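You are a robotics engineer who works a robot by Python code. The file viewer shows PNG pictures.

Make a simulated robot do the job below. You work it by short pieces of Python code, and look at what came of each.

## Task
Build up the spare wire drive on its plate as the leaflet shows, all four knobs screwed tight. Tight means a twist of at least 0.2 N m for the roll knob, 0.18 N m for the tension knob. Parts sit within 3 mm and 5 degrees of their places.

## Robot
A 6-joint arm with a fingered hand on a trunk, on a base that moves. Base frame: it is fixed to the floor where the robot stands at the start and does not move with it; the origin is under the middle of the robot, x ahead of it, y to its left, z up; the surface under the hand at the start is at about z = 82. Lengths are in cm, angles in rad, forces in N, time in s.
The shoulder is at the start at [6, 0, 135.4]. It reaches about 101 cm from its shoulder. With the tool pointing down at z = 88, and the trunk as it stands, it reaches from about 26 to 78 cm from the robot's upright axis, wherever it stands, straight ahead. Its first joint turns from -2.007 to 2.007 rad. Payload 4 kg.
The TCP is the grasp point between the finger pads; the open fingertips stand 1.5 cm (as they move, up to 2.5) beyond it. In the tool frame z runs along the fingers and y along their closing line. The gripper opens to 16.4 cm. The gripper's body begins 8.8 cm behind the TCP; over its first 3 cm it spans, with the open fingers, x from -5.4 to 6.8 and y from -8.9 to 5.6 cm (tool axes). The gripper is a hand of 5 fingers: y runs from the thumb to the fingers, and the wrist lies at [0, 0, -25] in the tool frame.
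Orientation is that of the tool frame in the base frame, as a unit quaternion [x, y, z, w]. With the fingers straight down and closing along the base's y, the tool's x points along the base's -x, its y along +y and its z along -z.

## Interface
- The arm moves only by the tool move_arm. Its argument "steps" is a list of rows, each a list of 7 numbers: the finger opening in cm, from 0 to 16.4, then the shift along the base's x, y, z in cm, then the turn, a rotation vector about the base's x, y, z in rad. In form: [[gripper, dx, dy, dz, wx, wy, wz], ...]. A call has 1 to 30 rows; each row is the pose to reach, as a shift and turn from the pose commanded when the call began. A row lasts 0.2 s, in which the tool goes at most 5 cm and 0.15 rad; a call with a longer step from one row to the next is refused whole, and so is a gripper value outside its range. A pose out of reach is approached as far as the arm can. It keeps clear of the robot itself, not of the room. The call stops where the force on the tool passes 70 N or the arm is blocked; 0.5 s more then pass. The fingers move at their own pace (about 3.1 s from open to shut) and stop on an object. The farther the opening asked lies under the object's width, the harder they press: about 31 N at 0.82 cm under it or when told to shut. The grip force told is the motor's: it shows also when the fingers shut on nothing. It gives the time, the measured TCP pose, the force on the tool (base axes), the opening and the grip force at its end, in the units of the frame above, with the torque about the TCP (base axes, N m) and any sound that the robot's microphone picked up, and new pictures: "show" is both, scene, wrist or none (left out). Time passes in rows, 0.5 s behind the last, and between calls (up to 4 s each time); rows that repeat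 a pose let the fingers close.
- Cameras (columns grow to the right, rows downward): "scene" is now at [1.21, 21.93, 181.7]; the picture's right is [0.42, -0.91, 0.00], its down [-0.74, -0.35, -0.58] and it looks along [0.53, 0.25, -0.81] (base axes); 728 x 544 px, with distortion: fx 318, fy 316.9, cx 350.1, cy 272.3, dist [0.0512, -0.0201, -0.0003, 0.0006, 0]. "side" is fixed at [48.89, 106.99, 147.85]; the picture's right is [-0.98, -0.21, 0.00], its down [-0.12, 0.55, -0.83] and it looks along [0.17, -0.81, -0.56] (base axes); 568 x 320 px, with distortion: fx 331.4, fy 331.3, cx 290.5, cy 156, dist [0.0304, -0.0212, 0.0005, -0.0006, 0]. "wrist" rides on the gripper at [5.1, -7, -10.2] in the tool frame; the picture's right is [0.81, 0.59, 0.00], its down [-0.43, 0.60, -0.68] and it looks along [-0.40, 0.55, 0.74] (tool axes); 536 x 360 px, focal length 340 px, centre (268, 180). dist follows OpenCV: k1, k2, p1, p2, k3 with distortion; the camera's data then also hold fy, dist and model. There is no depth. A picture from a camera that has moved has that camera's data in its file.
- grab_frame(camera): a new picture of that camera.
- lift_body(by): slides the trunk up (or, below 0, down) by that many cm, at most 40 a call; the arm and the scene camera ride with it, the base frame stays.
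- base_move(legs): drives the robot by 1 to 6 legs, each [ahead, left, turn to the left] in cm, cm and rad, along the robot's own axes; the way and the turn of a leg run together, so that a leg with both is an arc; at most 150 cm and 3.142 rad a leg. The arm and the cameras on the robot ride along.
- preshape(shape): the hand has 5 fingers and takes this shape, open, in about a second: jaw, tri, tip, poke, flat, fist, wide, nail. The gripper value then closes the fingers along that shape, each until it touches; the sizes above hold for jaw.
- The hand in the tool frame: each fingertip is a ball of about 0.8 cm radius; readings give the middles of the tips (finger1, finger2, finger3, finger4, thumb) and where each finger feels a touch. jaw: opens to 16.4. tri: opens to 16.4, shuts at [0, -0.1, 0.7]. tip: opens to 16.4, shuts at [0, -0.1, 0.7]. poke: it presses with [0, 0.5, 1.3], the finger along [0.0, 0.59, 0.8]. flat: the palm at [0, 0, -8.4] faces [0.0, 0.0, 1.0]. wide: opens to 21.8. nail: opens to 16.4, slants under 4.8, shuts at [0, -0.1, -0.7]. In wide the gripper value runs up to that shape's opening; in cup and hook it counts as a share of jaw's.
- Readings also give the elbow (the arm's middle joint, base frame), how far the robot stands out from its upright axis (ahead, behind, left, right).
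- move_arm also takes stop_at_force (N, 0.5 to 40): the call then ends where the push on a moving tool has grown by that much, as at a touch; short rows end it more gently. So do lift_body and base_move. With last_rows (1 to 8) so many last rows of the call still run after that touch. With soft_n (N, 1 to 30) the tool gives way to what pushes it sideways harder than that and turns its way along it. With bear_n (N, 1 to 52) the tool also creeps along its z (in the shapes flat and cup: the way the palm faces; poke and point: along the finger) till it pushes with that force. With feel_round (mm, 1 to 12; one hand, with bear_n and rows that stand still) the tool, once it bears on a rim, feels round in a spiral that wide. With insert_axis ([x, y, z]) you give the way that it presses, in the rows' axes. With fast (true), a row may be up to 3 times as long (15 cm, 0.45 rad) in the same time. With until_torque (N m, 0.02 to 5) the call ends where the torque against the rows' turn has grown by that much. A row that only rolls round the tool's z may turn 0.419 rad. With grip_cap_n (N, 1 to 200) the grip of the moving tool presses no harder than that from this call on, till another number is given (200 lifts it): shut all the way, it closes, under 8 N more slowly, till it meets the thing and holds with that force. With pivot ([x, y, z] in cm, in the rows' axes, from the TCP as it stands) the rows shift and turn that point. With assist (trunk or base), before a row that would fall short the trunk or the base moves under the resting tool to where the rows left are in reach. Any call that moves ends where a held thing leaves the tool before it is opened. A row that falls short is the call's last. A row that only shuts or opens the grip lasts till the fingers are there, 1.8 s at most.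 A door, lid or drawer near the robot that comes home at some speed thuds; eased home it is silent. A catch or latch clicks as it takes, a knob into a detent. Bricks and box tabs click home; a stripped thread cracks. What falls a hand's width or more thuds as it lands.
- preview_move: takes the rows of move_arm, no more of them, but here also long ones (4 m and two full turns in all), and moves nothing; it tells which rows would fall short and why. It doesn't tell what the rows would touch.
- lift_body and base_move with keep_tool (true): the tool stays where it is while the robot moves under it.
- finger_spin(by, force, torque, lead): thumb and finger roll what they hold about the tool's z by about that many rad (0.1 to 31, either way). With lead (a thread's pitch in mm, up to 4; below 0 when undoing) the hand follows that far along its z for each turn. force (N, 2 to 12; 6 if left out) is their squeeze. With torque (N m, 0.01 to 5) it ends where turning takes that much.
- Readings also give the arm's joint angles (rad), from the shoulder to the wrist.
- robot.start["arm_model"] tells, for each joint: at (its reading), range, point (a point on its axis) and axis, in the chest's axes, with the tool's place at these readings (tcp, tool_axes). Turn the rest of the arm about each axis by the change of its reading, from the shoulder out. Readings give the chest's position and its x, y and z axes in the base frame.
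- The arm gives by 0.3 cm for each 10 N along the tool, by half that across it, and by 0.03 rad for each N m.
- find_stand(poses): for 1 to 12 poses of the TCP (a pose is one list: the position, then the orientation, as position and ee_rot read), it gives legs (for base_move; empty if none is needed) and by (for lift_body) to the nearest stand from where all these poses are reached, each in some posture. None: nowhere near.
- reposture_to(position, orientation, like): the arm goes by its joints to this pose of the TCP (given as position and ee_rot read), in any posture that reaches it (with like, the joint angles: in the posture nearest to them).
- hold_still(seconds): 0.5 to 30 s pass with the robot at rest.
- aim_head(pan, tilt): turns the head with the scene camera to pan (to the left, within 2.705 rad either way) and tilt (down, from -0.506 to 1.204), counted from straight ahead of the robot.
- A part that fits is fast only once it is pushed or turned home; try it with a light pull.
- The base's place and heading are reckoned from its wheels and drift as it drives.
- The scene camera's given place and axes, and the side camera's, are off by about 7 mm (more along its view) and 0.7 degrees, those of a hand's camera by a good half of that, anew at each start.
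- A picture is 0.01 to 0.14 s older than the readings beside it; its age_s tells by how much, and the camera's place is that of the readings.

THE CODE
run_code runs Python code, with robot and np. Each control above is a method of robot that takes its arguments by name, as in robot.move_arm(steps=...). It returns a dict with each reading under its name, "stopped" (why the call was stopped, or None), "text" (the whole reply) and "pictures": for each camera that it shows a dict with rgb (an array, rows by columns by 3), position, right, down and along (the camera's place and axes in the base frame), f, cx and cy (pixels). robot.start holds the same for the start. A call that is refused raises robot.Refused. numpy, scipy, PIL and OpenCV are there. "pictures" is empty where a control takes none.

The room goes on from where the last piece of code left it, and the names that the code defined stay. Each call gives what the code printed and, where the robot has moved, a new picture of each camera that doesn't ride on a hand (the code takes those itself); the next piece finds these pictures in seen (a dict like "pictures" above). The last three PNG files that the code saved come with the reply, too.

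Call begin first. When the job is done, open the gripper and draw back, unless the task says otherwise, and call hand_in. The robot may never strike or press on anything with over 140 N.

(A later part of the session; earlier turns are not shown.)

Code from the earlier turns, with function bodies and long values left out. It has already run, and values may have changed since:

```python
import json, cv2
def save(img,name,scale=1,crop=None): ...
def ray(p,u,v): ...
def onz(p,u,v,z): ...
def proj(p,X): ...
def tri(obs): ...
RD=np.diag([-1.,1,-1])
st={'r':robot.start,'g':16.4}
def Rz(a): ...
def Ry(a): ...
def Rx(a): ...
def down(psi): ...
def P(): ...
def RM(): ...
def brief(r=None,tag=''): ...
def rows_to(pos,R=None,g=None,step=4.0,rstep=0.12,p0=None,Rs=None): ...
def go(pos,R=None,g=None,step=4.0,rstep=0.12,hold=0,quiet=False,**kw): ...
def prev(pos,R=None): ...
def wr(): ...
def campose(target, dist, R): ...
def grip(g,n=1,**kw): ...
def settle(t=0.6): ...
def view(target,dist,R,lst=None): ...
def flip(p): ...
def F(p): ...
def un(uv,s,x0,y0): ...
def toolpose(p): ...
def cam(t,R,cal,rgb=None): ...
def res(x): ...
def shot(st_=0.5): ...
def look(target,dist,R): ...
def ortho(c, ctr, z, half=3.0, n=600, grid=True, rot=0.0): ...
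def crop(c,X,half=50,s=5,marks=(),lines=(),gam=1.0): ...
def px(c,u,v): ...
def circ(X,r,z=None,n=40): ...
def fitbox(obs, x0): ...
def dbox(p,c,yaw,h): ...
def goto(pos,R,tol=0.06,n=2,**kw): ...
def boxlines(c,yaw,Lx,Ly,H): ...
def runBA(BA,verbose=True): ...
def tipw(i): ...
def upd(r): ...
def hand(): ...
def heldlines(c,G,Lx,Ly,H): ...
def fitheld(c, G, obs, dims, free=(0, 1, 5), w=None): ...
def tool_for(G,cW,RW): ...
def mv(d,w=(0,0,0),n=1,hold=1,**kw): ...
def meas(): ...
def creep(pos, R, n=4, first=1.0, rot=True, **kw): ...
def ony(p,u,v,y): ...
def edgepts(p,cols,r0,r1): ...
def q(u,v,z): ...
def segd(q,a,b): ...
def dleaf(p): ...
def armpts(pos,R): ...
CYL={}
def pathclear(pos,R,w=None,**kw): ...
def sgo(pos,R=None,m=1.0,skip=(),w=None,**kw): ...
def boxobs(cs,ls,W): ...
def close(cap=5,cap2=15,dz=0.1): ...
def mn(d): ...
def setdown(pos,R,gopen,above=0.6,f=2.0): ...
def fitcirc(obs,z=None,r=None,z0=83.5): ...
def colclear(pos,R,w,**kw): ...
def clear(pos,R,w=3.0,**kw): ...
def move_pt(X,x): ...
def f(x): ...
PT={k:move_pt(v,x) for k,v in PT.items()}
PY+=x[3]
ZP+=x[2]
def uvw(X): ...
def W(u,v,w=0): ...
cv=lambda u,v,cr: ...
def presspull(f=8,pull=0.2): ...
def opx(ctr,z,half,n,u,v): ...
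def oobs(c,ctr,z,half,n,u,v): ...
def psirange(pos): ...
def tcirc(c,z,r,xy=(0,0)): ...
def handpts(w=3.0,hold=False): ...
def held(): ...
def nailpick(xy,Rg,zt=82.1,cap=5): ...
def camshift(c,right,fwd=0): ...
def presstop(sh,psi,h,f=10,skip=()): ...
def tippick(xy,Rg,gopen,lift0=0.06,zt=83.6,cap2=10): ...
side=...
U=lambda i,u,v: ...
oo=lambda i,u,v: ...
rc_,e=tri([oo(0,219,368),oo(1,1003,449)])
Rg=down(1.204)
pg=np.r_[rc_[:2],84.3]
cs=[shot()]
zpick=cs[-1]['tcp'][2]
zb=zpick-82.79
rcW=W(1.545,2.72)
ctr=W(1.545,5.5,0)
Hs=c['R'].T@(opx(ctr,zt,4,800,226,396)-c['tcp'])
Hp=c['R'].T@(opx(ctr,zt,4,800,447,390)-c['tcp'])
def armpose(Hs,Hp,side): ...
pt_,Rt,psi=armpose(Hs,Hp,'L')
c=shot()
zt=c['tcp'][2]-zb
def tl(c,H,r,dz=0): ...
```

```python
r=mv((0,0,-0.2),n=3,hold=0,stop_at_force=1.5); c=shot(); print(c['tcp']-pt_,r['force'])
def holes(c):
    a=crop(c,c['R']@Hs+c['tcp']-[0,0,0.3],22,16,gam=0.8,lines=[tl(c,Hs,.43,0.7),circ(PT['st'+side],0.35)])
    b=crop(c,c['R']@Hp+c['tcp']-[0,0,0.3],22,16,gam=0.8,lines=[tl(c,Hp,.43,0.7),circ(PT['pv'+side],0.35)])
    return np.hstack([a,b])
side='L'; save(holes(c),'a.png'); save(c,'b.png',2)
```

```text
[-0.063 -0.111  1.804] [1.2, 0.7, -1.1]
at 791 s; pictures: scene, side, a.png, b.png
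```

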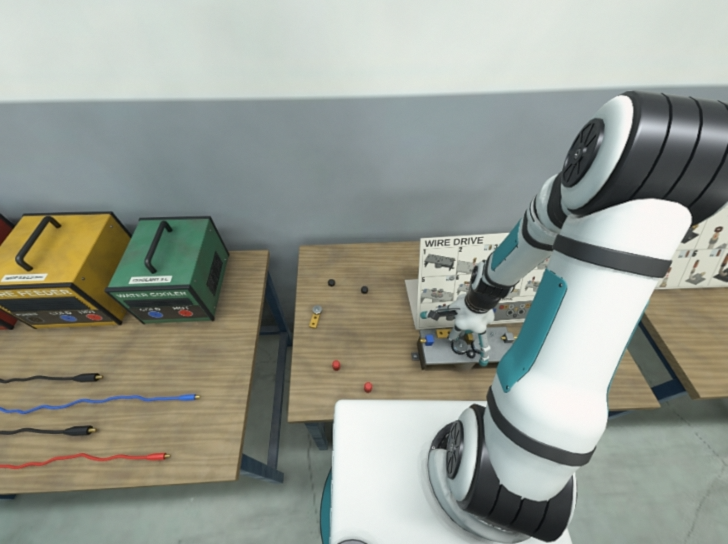

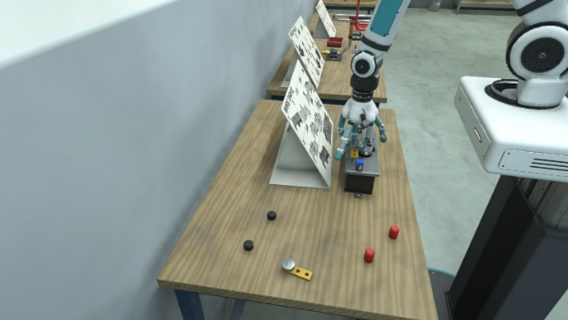

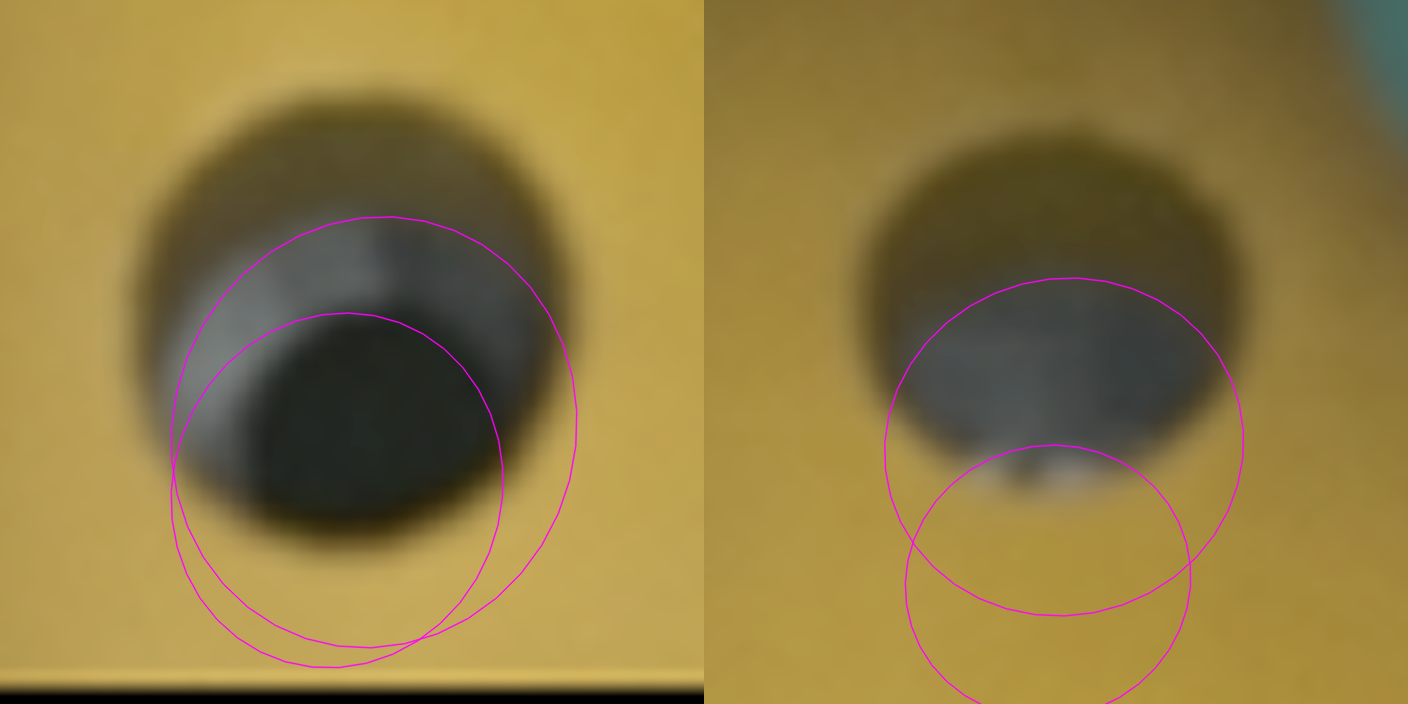

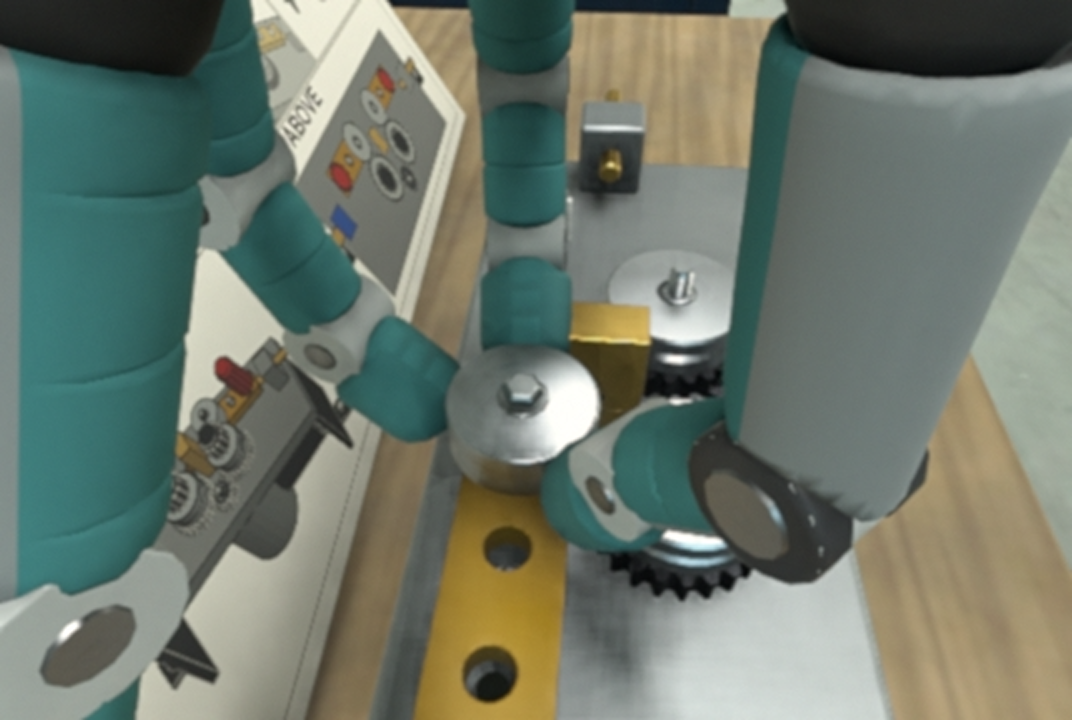

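```python
import inspect
print(brief() if False else '')
print(P(), pt_, st)
```

```text
[47.55 17.1  94.43] [47.515 17.245 92.631] {'r': {'stopped': None, 'text': 'time_s: 791.0\nposition: [47.55, 17.1, 94.43]\nee_rot: [0.926, 0.378, 0.002, 0.002]\nforce: [1.4, 1.0, -1.6]\nmean force: [0.58, 0.06, -0.34]\nwrist_torque: [-0.01, 0.0, 0.02]\nwidth: 2.5\ngripper_force: 15.3\nshape: tip\nfingertips: [[9.57, -3.17, 0.32], [1.32, 1.6, 0.64], [-1.17, 1.69, 0.64], [-8.8, -2.9, 0.53], [-0.03, -1.88, 0.5]]\ntouch: [-, [0.85, 1.29, 0.76], [-0.88, 1.14, 0.54], -, [0.09, -1.36, 0.72]]\njoint angles: [0.304, 0.515, 0.0, 2.347, 0.002, 0.274, 0.485]\nelbow: [32.88, 21.77, 157.28]\ntrunk travel left (down, up): [-81.2, 17.8]\nrobot x, y, heading: [7.12, 27.74, -0.004]\nstands out: [46.8, 33.5, 30.9, 30.8]\nchest position: [7.43, 28.01, 128.35]\nchest axes: [[1.0, -0.0045, -0.0012], [0.0045, 1.0, -0.0004], [0.0013, 0.0004, 1.0]]\nhead pan, tilt: [0.0, 0.951]', 'time_s': 791.0, 'position': [47.55, 17.1, 94.43], 'ee_rot': [0.926, 0.378, 0.002, 0.002], 'force': [1.4, 1.0, -1.6], 'mean force': [0.58, 0.06, -0.34], 'wrist_torque': [-0.01, 0.0, 0.02], 'width': 2.5, 'gripper_force': 15.3, 'shape': 'tip', 'fingertips': [[9.57, -3.17, 0.32], [1.32, 1.6, 0.64], [-1.17, 1.69, 0.64], [-8.8, -2.9, 0.53], [-0.03, -1.88, 0.5]], 'touch': [None, [0.85, 1.29, 0.76], [-0.88, 1.14, 0.54], None, [0.09, -1.36, 0.72]], 'joint angles': [0.304, 0.515, 0.0, 2.347, 0.002, 0.274, 0.485], 'elbow': [32.88, 21.77, 157.28], 'trunk travel left (down, up)': [-81.2, 17.8], 'robot x, y, heading': [7.12, 27.74, -0.004], 'stands out': [46.8, 33.5, 30.9, 30.8], 'chest position': [7.43, 28.01, 128.35], 'chest axes': [[1.0, -0.0045, -0.0012], [0.0045, 1.0, -0.0004], [0.0013, 0.0004, 1.0]], 'head pan, tilt': [0.0, 0.951], 'pictures':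 {}}, 'g': 0}
at 791 s; pictures: none, as the robot has not moved
```

```python
r=mv((0,0,-0.64),n=8,hold=0,stop_at_force=2); brief(); hand(); print(P()-pt_)
c=shot(); save(holes(c),'a.png'); save(c['rgb'],'b.png',2)
```

```text
t 793.1 pos [47.36, 17.27, 93.74] ypr [-2.366  0.002  0.005] F [0.7, -0.4, -1.2] T [-0.04, -0.02, 0.0] w 2.5 gf 15.2 stop None
   tips [[9.64, -3.1, 0.2], [1.32, 1.6, 0.64], [-1.17, 1.69, 0.64], [-8.8, -2.9, 0.53], [-0.03, -1.88, 0.5]] touch [None, [0.91, 1.23, 0.73], [-0.93, 1.17, 0.67], None, [0.13, -1.37, 0.73]] w 2.5 gf 15.2 meanF None
[-0.155  0.025  1.109]
at 794 s; pictures: scene, side, a.png, b.png
```

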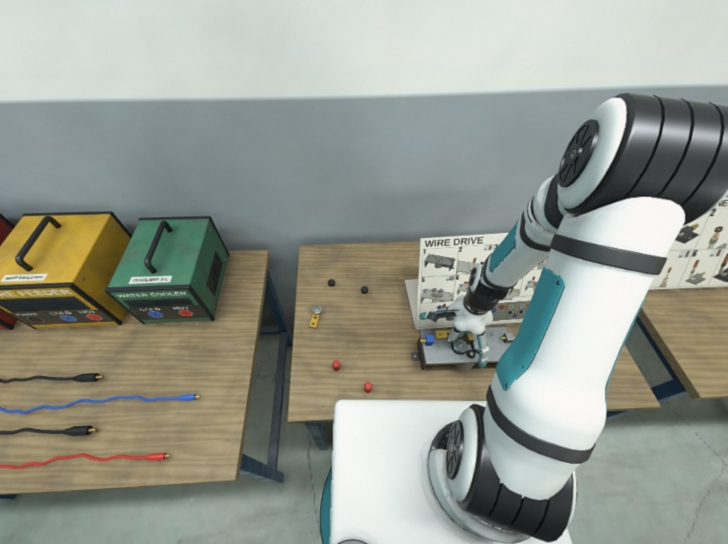

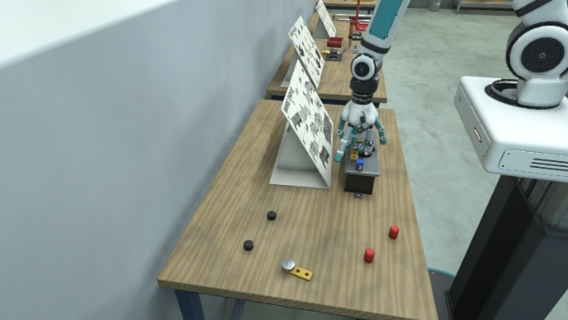

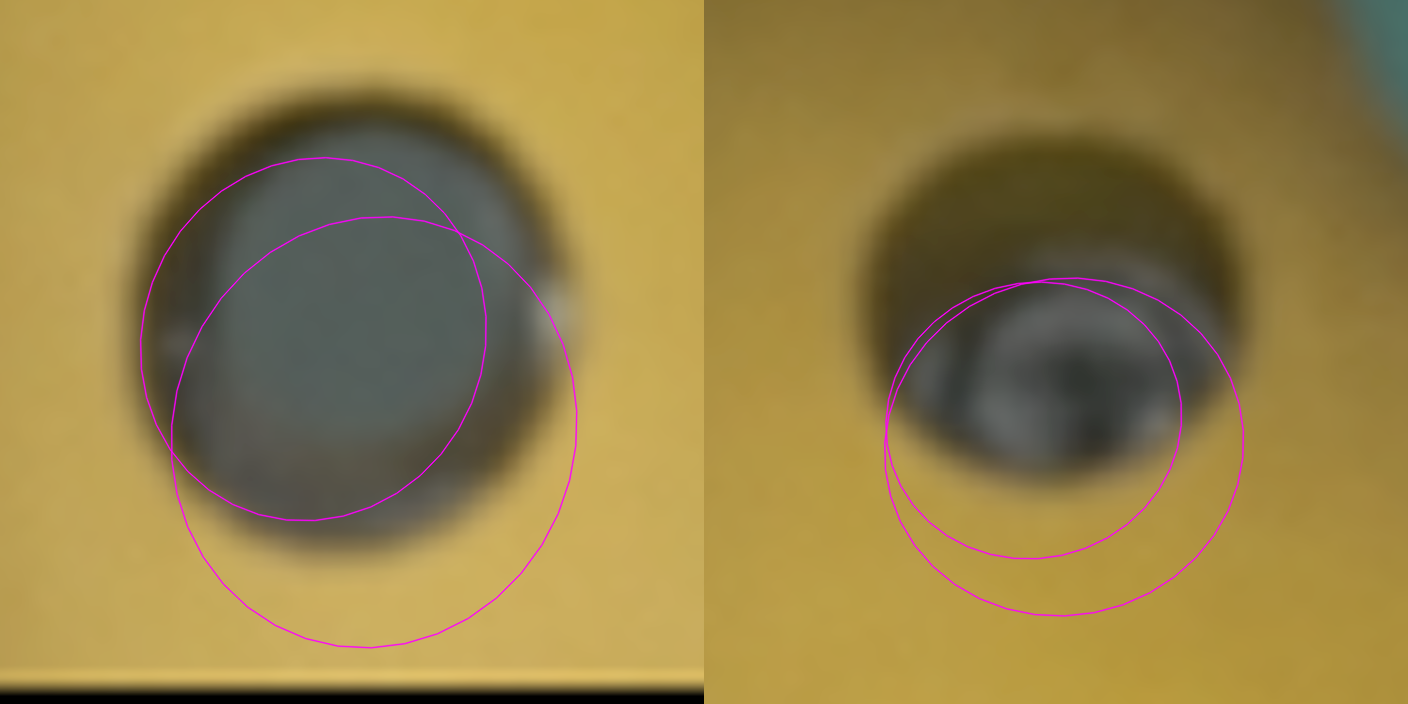

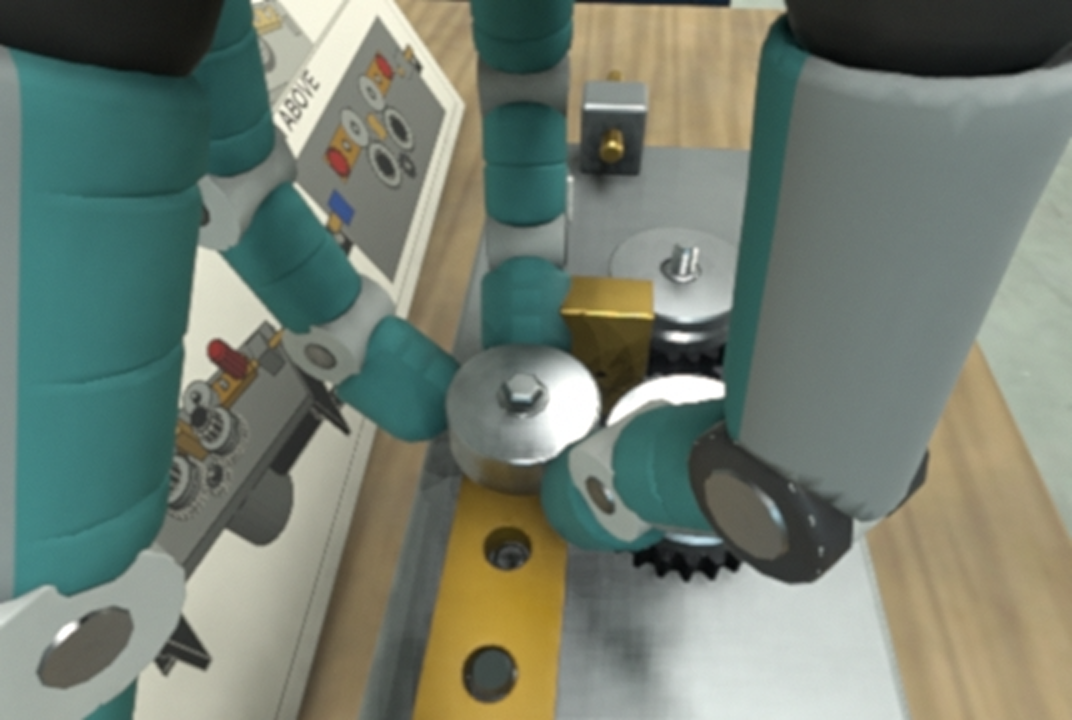

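```python
r=mv((0,0,-1.3),n=13,hold=0,stop_at_force=3); brief(); hand(); print(P()-pt_)
c=shot(); save(holes(c),'a.png'); save(c['rgb'],'b.png',2)
```

```text
>> stopped in row 13: the force on the tool changed by as much as was asked; the commanded pose now lies on the row's line, as far along as the tool got
 t 796.7 pos [47.59, 17.14, 92.65] ypr [-2.366  0.     0.004] F [-0.8, -0.6, 0.0] T [-0.03, 0.08, 0.04] w 2.49 gf 14.9 stop stopped in row 13: the force on the tool changed by as much as was asked; the commanded pose now lies on the row's line, as far along as the tool got
   tips [[9.73, -3.04, 0.24], [1.24, 1.67, 0.63], [-1.21, 1.69, 0.68], [-8.8, -2.9, 0.53], [-0.03, -1.88, 0.5]] touch [None, [0.9, 1.3, 0.69], [-0.86, 1.16, 0.75], None, [0.11, -1.48, 0.78]] w 2.49 gf 14.9 meanF None
[ 0.075 -0.105  0.019]
at 797 s; pictures: scene, side, a.png, b.png
```

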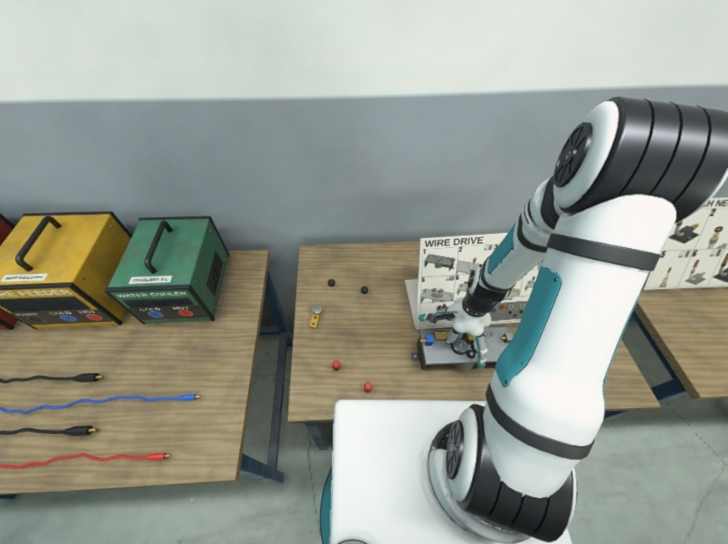

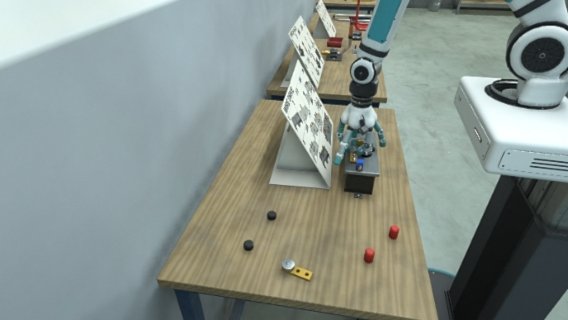

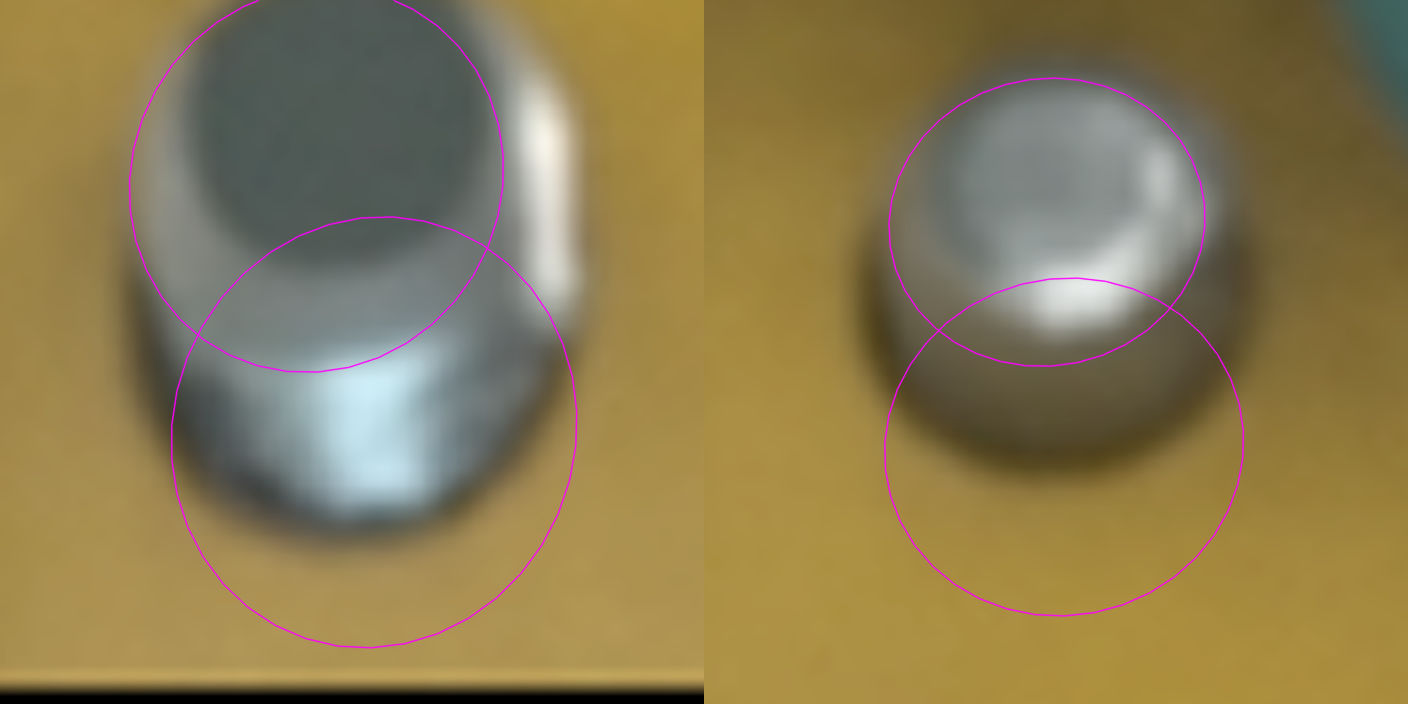

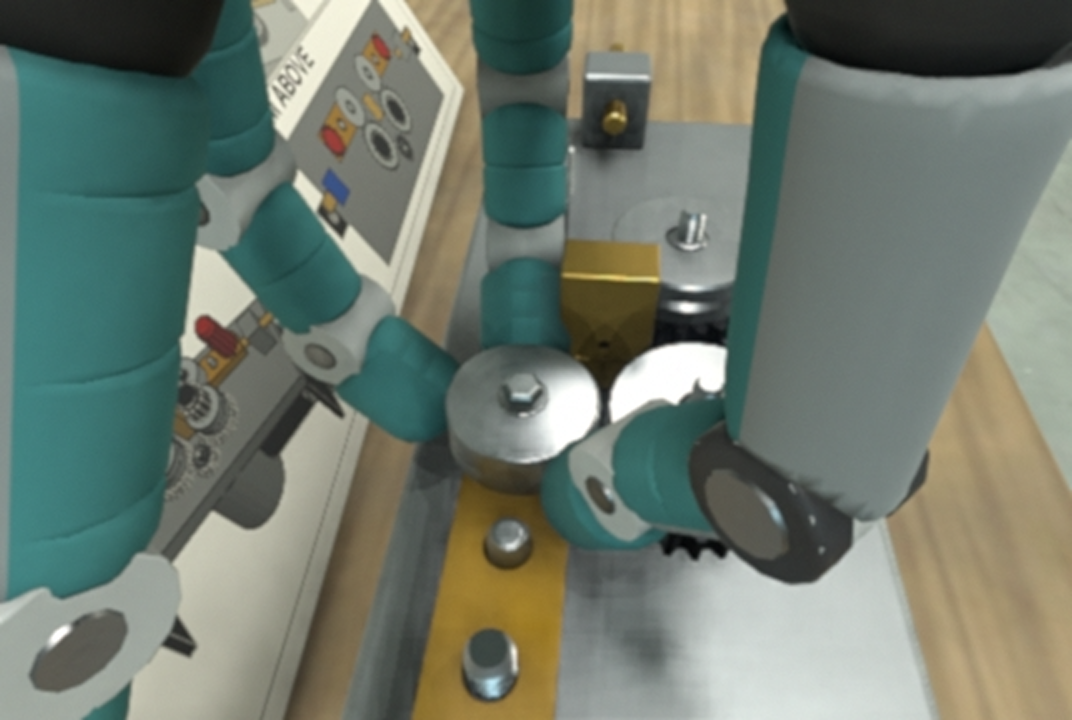

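```python
r=mv((0,0,-0.35),n=7,hold=0,stop_at_force=7); brief(); hand(); print(P()-pt_)
r=robot.hold_still(seconds=1); upd(r); print(r.get('mean force'),r['position'])
print(clear(P()+[0,0,0.2],RM(),3.2))
```

```text
>> stopped in row 6: the force on the tool changed by as much as was asked; the commanded pose now lies on the row's line, as far along as the tool got
 t 799.0 pos [47.61, 17.13, 92.61] ypr [-2.364  0.     0.004] F [-0.9, -1.0, 1.3] T [0.03, 0.04, 0.02] w 2.53 gf 14.5 stop stopped in row 6: the force on the tool changed by as much as was asked; the commanded pose now lies on the row's line, as far along as the tool got
   tips [[9.72, -3.22, 0.23], [1.24, 1.67, 0.63], [-1.2, 1.73, 0.64], [-8.8, -2.9, 0.53], [-0.03, -1.88, 0.5]] touch [None, [0.88, 1.36, 0.6], [-0.92, 1.21, 0.59], None, [0.06, -1.57, 0.76]] w 2.53 gf 14.5 meanF None
[ 0.095 -0.115 -0.021]
[-0.46, -0.52, 1.25] [47.61, 17.14, 92.6]
{'rollL': -0.2, 'guide': -0.0, 'gearL': 0.2, 'pvL': 0.7, 'plate': 0.9, 'shL': 1.2, 'rollR': 1.8, 'gearR': 2.0, 'stL': 2.2, 'shR': 2.9, 'blue': 3.6, 'pinion': 3.6, 'pvR': 3.7}
at 800 s; pictures: scene, side
```

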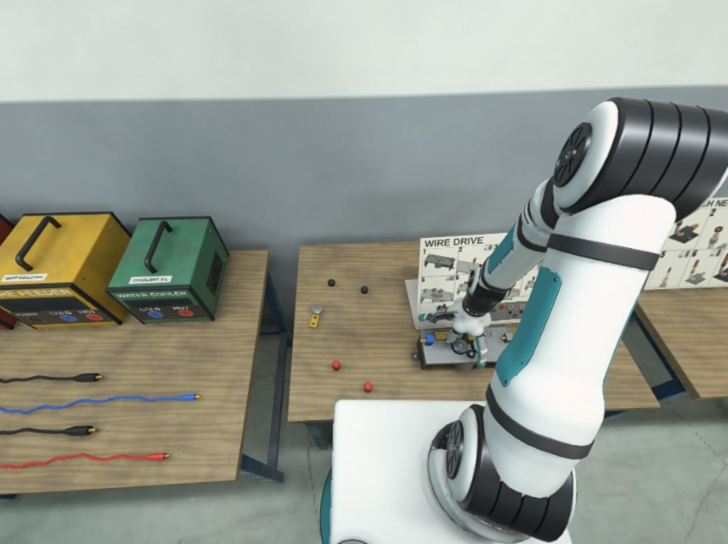

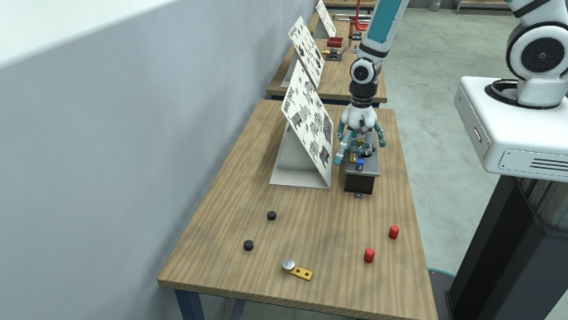

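```python
r=grip(3.05,4); brief(); hand()
c=shot(); save(c['rgb'],'a.png',2)
```

```text
t 801.7 pos [47.5, 17.28, 92.54] ypr [-2.366  0.     0.004] F [0.3, -0.5, -0.7] T [-0.02, -0.01, 0.0] w 3.36 gf 0.1 stop None
   tips [[9.53, -3.08, 0.19], [1.42, 1.89, 0.5], [-1.44, 1.83, 0.62], [-9.15, -2.92, 0.46], [-0.02, -2.27, 0.65]] touch [None, None, [-1.94, 1.35, 0.52], None, None] w 3.36 gf 0.1 meanF [0.4, -0.14, 0.6]
at 802 s; pictures: scene, side, a.png
```

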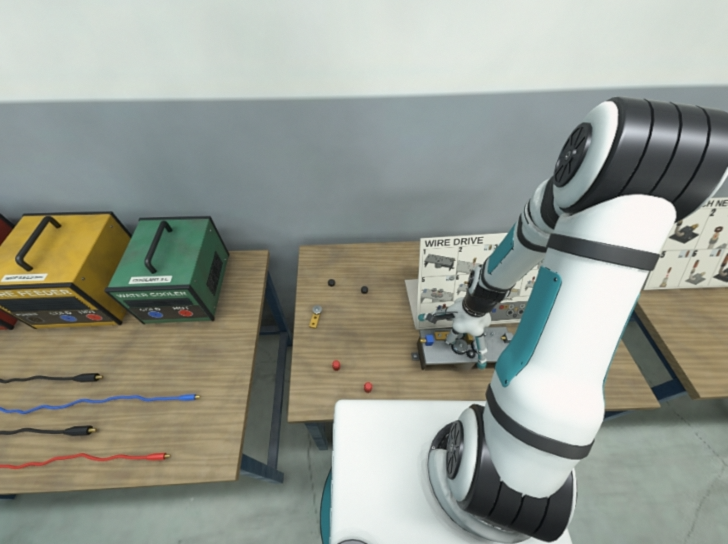

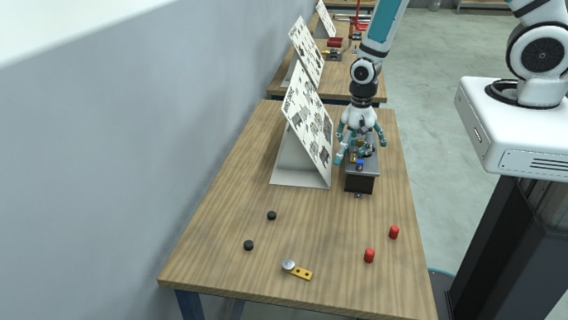

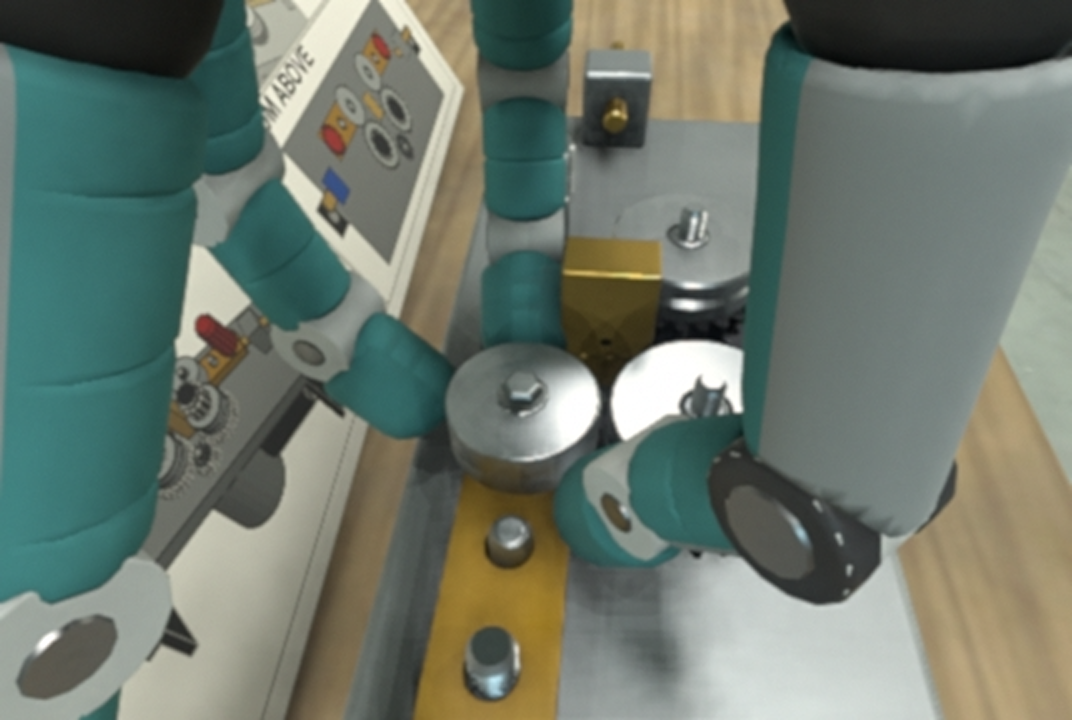

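```python
r=mv((0,0,2.4),n=8,hold=0,stop_at_force=5); brief(); hand()
r=mv((0,0,2.5),n=3,hold=0); brief()
c=shot(); save(c['rgb'],'a.png',2)
print(CYL)
```

```text
t 804.3 pos [47.53, 17.24, 94.99] ypr [-2.366  0.     0.004] F [-0.3, 0.5, -0.1] T [0.0, -0.02, 0.0] w 3.18 gf 0.2 stop None
   tips [[9.75, -3.23, 0.03], [1.43, 1.89, 0.59], [-1.39, 1.8, 0.62], [-9.15, -2.92, 0.46], [0.06, -2.25, 0.61]] touch None w 3.18 gf 0.2 meanF None
 t 805.4 pos [47.32, 17.27, 97.55] ypr [-2.366  0.     0.004] F [-0.3, -0.5, 0.5] T [-0.03, 0.02, -0.01] w 2.99 gf 0.1 stop None
{'bk1': ((70.9, 53.3, 83.8), 1.2), 'red2': ((35.2, 42.2, 85.2), 1.2), 'arm2': ((60, 57.7, 84.3), 1.6), 'arm2b': ((56.3, 58.5, 82.8), 2.2), 'bk2': ((68, 42, 83.8), 1.2), 'red1': ((41.5, 51, 85.3), 1.2), 'gearL': (array([44.178, 17.069, 91.293]), 2.05), 'gearR': (array([44.404, 11.661, 91.293]), 2.05), 'rollL': (array([44.178, 17.069, 92.493]), 1.85), 'rollR': (array([44.404, 11.661, 92.493]), 1.85)}
at 806 s; pictures: scene, side, a.png
```

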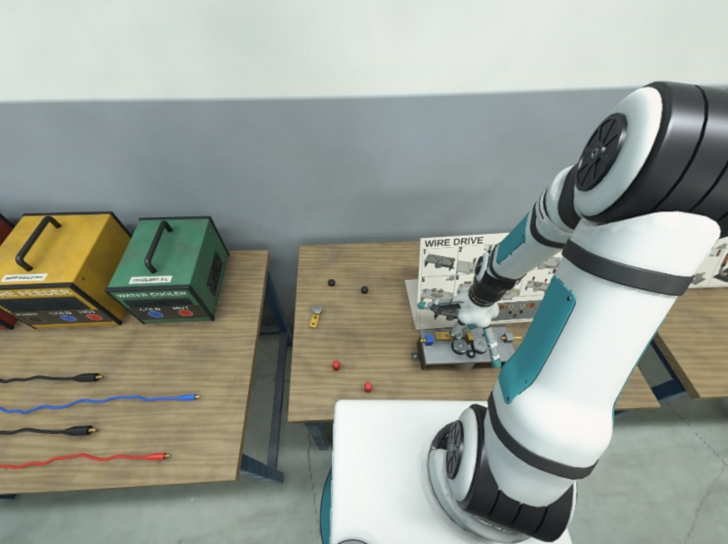

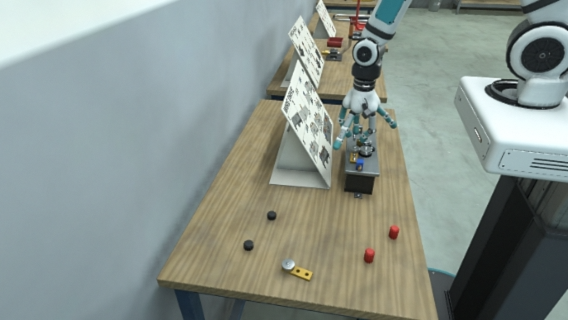

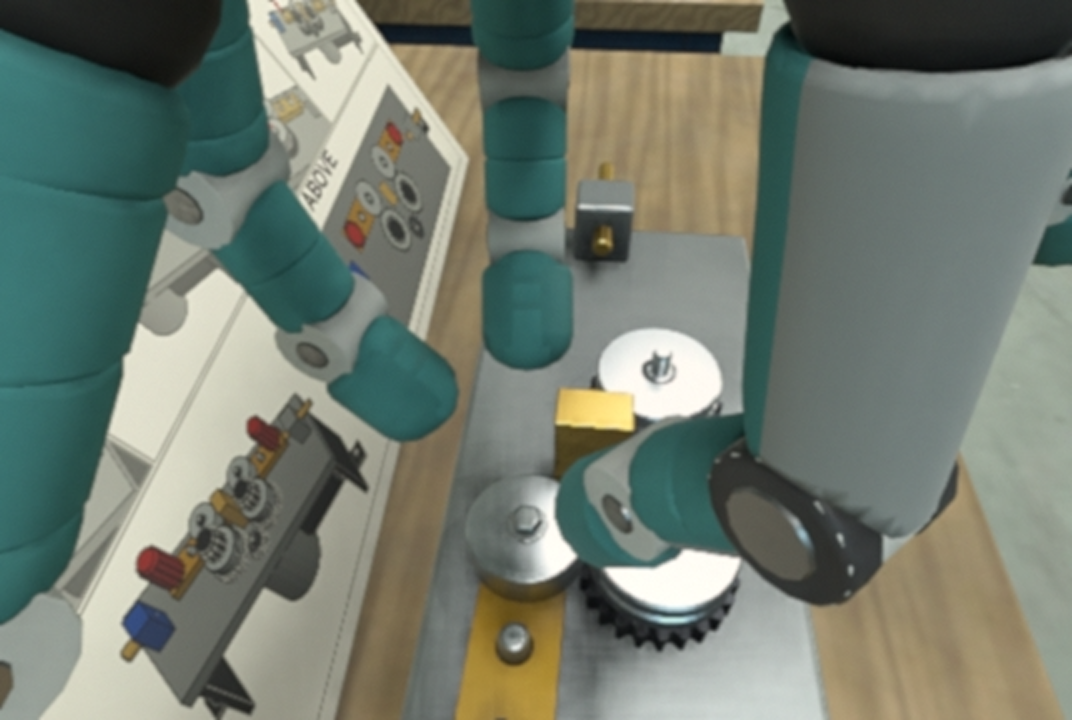

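```python
rolL=PT['pvL'][:2]+(PT['pvL'][:2]-PT['stL'][:2])/2.2*2.5
rolR=PT['pvR'][:2]+(PT['pvR'][:2]-PT['stR'][:2])/2.2*2.5
print(rolL,rolR,uvw(np.r_[rolL,ZP]),uvw(np.r_[rolR,ZP]), Hs,Hp)
CYL['prL']=(np.r_[rolL,ZP+2.3],1.5)
cprev=c
img=cv2.resize(c['rgb'],None,fx=2,fy=2,interpolation=cv2.INTER_CUBIC)
for psi in np.arange(-4.8,1.01,0.2):
    R=down(psi); pos=np.r_[rolR,ZP+2.15]
    d=R.T@np.r_[(PT['stR'][:2]-PT['pvR'][:2])/2.2,0]
    pts=[c['R']@(d*k+[0,0,1.45])+c['tcp'] for k in (2.5,4.7)]
    uv=[proj(c,p)*2 for p in pts]
    for q,col in zip(uv,((255,0,0),(255,255,0))): cv2.circle(img,(int(q[0]),int(q[1])),4,col,-1)
    cv2.putText(img,f'{psi:.1f}',(int(uv[1][0])+5,int(uv[1][1])),0,0.45,(255,0,255),1)
    print(f'{psi:.1f}',clear(pos,R,2.6,hold=True,lim=0.9),'| open',clear(pos+[0,0,.3],R,3.1,lim=0.9))
save(img,'a.png')
```

```text
[47.617 17.195] [47.828 11.793] [1.528 2.705 0.   ] [ 1.498 -2.701  0.   ] [ 3.222 -3.403  1.435] [ 1.745 -1.757  1.441]
-4.8 {'guide': -0.8, 'rollR': -0.8, 'gearR': 0.0, 'shR': 0.3, 'plate': 0.8} | open {'guide': -0.9, 'rollR': -0.9, 'gearR': 0.3, 'shR': 0.3}
-4.6 {'rollR': -0.8, 'guide': -0.4, 'gearR': 0.0, 'shR': 0.5, 'plate': 0.8, 'pvR': 0.8} | open {'rollR': -0.8, 'guide': -0.4, 'gearR': 0.3, 'shR': 0.5}
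-4.4 {'rollR': -1.0, 'stL': -0.2, 'shR': -0.1, 'gearR': 0.0, 'pvL': 0.2, 'guide': 0.2, 'pvR': 0.4, 'blue': 0.6, 'plate': 0.8} | open {'rollR': -0.9, 'shR': -0.1, 'guide': 0.2, 'gearR': 0.3, 'pvR': 0.6, 'blue': 0.7}
-4.2 {'rollR': -1.2, 'shR': -0.6, 'gearR': 0.0, 'pvR': 0.0, 'blue': 0.2, 'stL': 0.6, 'pvL': 0.7, 'plate': 0.8, 'guide': 0.8} | open {'rollR': -0.9, 'shR': -0.6, 'pvR': 0.2, 'gearR': 0.3, 'blue': 0.4, 'guide': 0.8}
-4.0 {'rollR': -1.2, 'shR': -0.7, 'pvR': -0.3, 'gearR': 0.0, 'rollL': 0.4, 'gearL': 0.6, 'plate': 0.8} | open {'rollR': -0.9, 'shR': -0.8, 'pvR': -0.1, 'gearR': 0.3}
-3.8 {'rollR': -1.2, 'pvR': -0.5, 'shR': -0.4, 'rollL': -0.0, 'gearR': 0.0, 'gearL': 0.3, 'plate': 0.8, 'leaf': 0.9} | open {'rollR': -0.9, 'shR': -0.4, 'pvR': -0.2, 'gearR': 0.3}
-3.6 {'rollR': -0.9, 'pvR': -0.5, 'gearR': 0.0, 'shR': 0.2, 'leaf': 0.3, 'rollL': 0.3, 'gearL': 0.5, 'guide': 0.7, 'plate': 0.8, 'prL': 0.9} | open {'rollR': -0.9, 'pvR': -0.2, 'shR': 0.2, 'gearR': 0.3, 'leaf': 0.4, 'guide': 0.8, 'prL': 0.9}
-3.4 {'rollR': -0.6, 'pvR': -0.3, 'gearR': 0.0, 'leaf': 0.1, 'guide': 0.3, 'prL': 0.5, 'shR': 0.7, 'plate': 0.8} | open {'rollR': -0.6, 'pvR': -0.1, 'leaf': 0.2, 'gearR': 0.3, 'guide': 0.4, 'prL': 0.5, 'shR': 0.8}
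-3.2 {'rollR': -0.1, 'guide': -0.1, 'pvR': 0.1, 'gearR': 0.2, 'leaf': 0.2, 'prL': 0.3, 'plate': 0.8} | open {'rollR': -0.1, 'guide': -0.1, 'pvR': 0.2, 'prL': 0.3, 'leaf': 0.4, 'gearR': 0.4}
-3.0 {'guide': -0.7, 'pvR': 0.2, 'prL': 0.3, 'rollR': 0.3, 'gearR': 0.4, 'plate': 0.8, 'leaf': 0.8} | open {'guide': -0.7, 'prL': 0.3, 'pvR': 0.3, 'rollR': 0.4, 'gearR': 0.7}
-2.8 {'guide': -1.2, 'pvR': -0.2, 'prL': 0.5, 'rollR': 0.7, 'gearR': 0.8, 'plate': 0.8} | open {'guide': -1.2, 'pvR': -0.0, 'prL': 0.5, 'rollR': 0.8}
-2.6 {'guide': -1.2, 'pvR': -0.4, 'rollR': 0.4, 'gearR': 0.5, 'plate': 0.8, 'prL': 0.9} | open {'guide': -1.3, 'pvR': -0.2, 'rollR': 0.4, 'gearR': 0.7, 'prL': 0.9}
-2.4 {'guide': -1.1, 'pvR': -0.5, 'rollR': -0.1, 'gearR': 0.2, 'plate': 0.8} | open {'guide': -1.0, 'pvR': -0.2, 'rollR': -0.0, 'gearR': 0.4}
-2.2 {'guide': -0.7, 'rollR': -0.5, 'pvR': -0.4, 'gearR': 0.0, 'plate': 0.8, 'shR': 0.8} | open {'guide': -0.8, 'rollR': -0.5, 'pvR': -0.1, 'gearR': 0.3, 'shR': 0.8}
-2.0 {'rollR': -0.8, 'guide': -0.2, 'pvR': -0.0, 'gearR': 0.0, 'shR': 0.2, 'stL': 0.5, 'pvL': 0.6, 'plate': 0.8} | open {'rollR': -0.9, 'guide': -0.2, 'pvR': 0.1, 'shR': 0.2, 'gearR': 0.3}
-1.8 {'rollR': -1.1, 'shR': -0.3, 'stL': -0.2, 'gearR': 0.0, 'blue': 0.1, 'pvL': 0.2, 'pvR': 0.4, 'guide': 0.5, 'plate': 0.8} | open {'rollR': -0.9, 'shR': -0.3, 'blue': 0.3, 'gearR': 0.3, 'guide': 0.5, 'pvR': 0.5}
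-1.6 {'rollR': -1.2, 'shR': -0.7, 'outlet': -0.1, 'gearR': 0.0, 'blue': 0.5, 'pvR': 0.8, 'plate': 0.8, 'tubeR': 0.8, 'rollL': 0.9} | open {'rollR': -0.9, 'shR': -0.8, 'gearR': 0.3, 'blue': 0.6}
-1.4 {'rollR': -1.2, 'outlet': -1.1, 'tubeR': -1.0, 'shR': -0.6, 'gearR': 0.0, 'rollL': 0.1, 'gearL': 0.4, 'plate': 0.8} | open {'rollR': -0.9, 'shR': -0.6, 'gearR': 0.3}
-1.2 {'rollR': -1.1, 'outlet': -0.4, 'shR': -0.2, 'gearR': 0.0, 'rollL': 0.0, 'gearL': 0.3, 'tubeR': 0.4, 'plate': 0.8} | open {'rollR': -0.9, 'shR': -0.1, 'gearR': 0.3}
-1.0 {'rollR': -0.8, 'gearR': 0.0, 'shR': 0.4, 'guide': 0.6, 'prL': 0.7, 'rollL': 0.7, 'plate': 0.8, 'gearL': 0.8} | open {'rollR': -0.8, 'gearR': 0.3, 'shR': 0.4, 'guide': 0.6, 'prL': 0.7}
-0.8 {'rollR': -0.4, 'gearR': 0.0, 'guide': 0.1, 'prL': 0.4, 'pvR': 0.8, 'plate': 0.8} | open {'rollR': -0.4, 'guide': 0.2, 'gearR': 0.3, 'prL': 0.4}
-0.6 {'guide': -0.3, 'rollR': 0.1, 'prL': 0.3, 'gearR': 0.3, 'pvR': 0.4, 'plate': 0.8} | open {'guide': -0.3, 'rollR': 0.1, 'prL': 0.3, 'gearR': 0.5, 'pvR': 0.5}
-0.4 {'guide': -0.9, 'pvR': -0.0, 'prL': 0.4, 'rollR': 0.5, 'gearR': 0.6, 'plate': 0.8} | open {'guide': -0.9, 'pvR': 0.2, 'prL': 0.4, 'rollR': 0.6, 'gearR': 0.8}
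-0.2 {'guide': -1.2, 'pvR': -0.3, 'rollR': 0.6, 'prL': 0.7, 'gearR': 0.7, 'plate': 0.8} | open {'guide': -1.3, 'pvR': -0.1, 'prL': 0.7, 'rollR': 0.7, 'gearR': 0.9}
0.0 {'guide': -1.2, 'pvR': -0.5, 'rollR': 0.2, 'gearR': 0.3, 'leaf': 0.8, 'plate': 0.8} | open {'guide': -1.2, 'pvR': -0.2, 'rollR': 0.2, 'gearR': 0.6}
0.2 {'guide': -0.9, 'pvR': -0.5, 'rollR': -0.3, 'gearR': 0.1, 'leaf': 0.2, 'plate': 0.8, 'prL': 0.8} | open {'guide': -0.9, 'rollR': -0.2, 'pvR': -0.2, 'leaf': 0.4, 'gearR': 0.4, 'prL': 0.8}
0.4 {'rollR': -0.7, 'guide': -0.5, 'pvR': -0.2, 'gearR': 0.0, 'leaf': 0.1, 'prL': 0.5, 'shR': 0.6, 'plate': 0.8} | open {'rollR': -0.7, 'guide': -0.5, 'pvR': -0.0, 'leaf': 0.2, 'gearR': 0.3, 'prL': 0.5, 'shR': 0.6}
0.6 {'rollR': -1.0, 'guide': -0.2, 'shR': -0.0, 'gearR': 0.0, 'pvR': 0.1, 'prL': 0.3, 'leaf': 0.3, 'plate': 0.8} | open {'rollR': -0.9, 'guide': -0.2, 'shR': -0.0, 'prL': 0.3, 'gearR': 0.3, 'pvR': 0.3, 'leaf': 0.5}
0.8 {'rollR': -1.2, 'guide': -0.8, 'shR': -0.6, 'gearR': 0.0, 'prL': 0.3, 'pvR': 0.5, 'outlet': 0.8, 'plate': 0.8} | open {'rollR': -0.9, 'guide': -0.8, 'shR': -0.5, 'gearR': 0.3, 'prL': 0.3, 'pvR': 0.7}
1.0 {'guide': -1.2, 'rollR': -1.2, 'outlet': -0.8, 'shR': -0.7, 'gearR': 0.0, 'tubeR': 0.1, 'prL': 0.6, 'plate': 0.8} | open {'guide': -1.3, 'rollR': -0.9, 'shR': -0.8, 'gearR': 0.3, 'prL': 0.6}
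at 806 s; pictures: a.png
```

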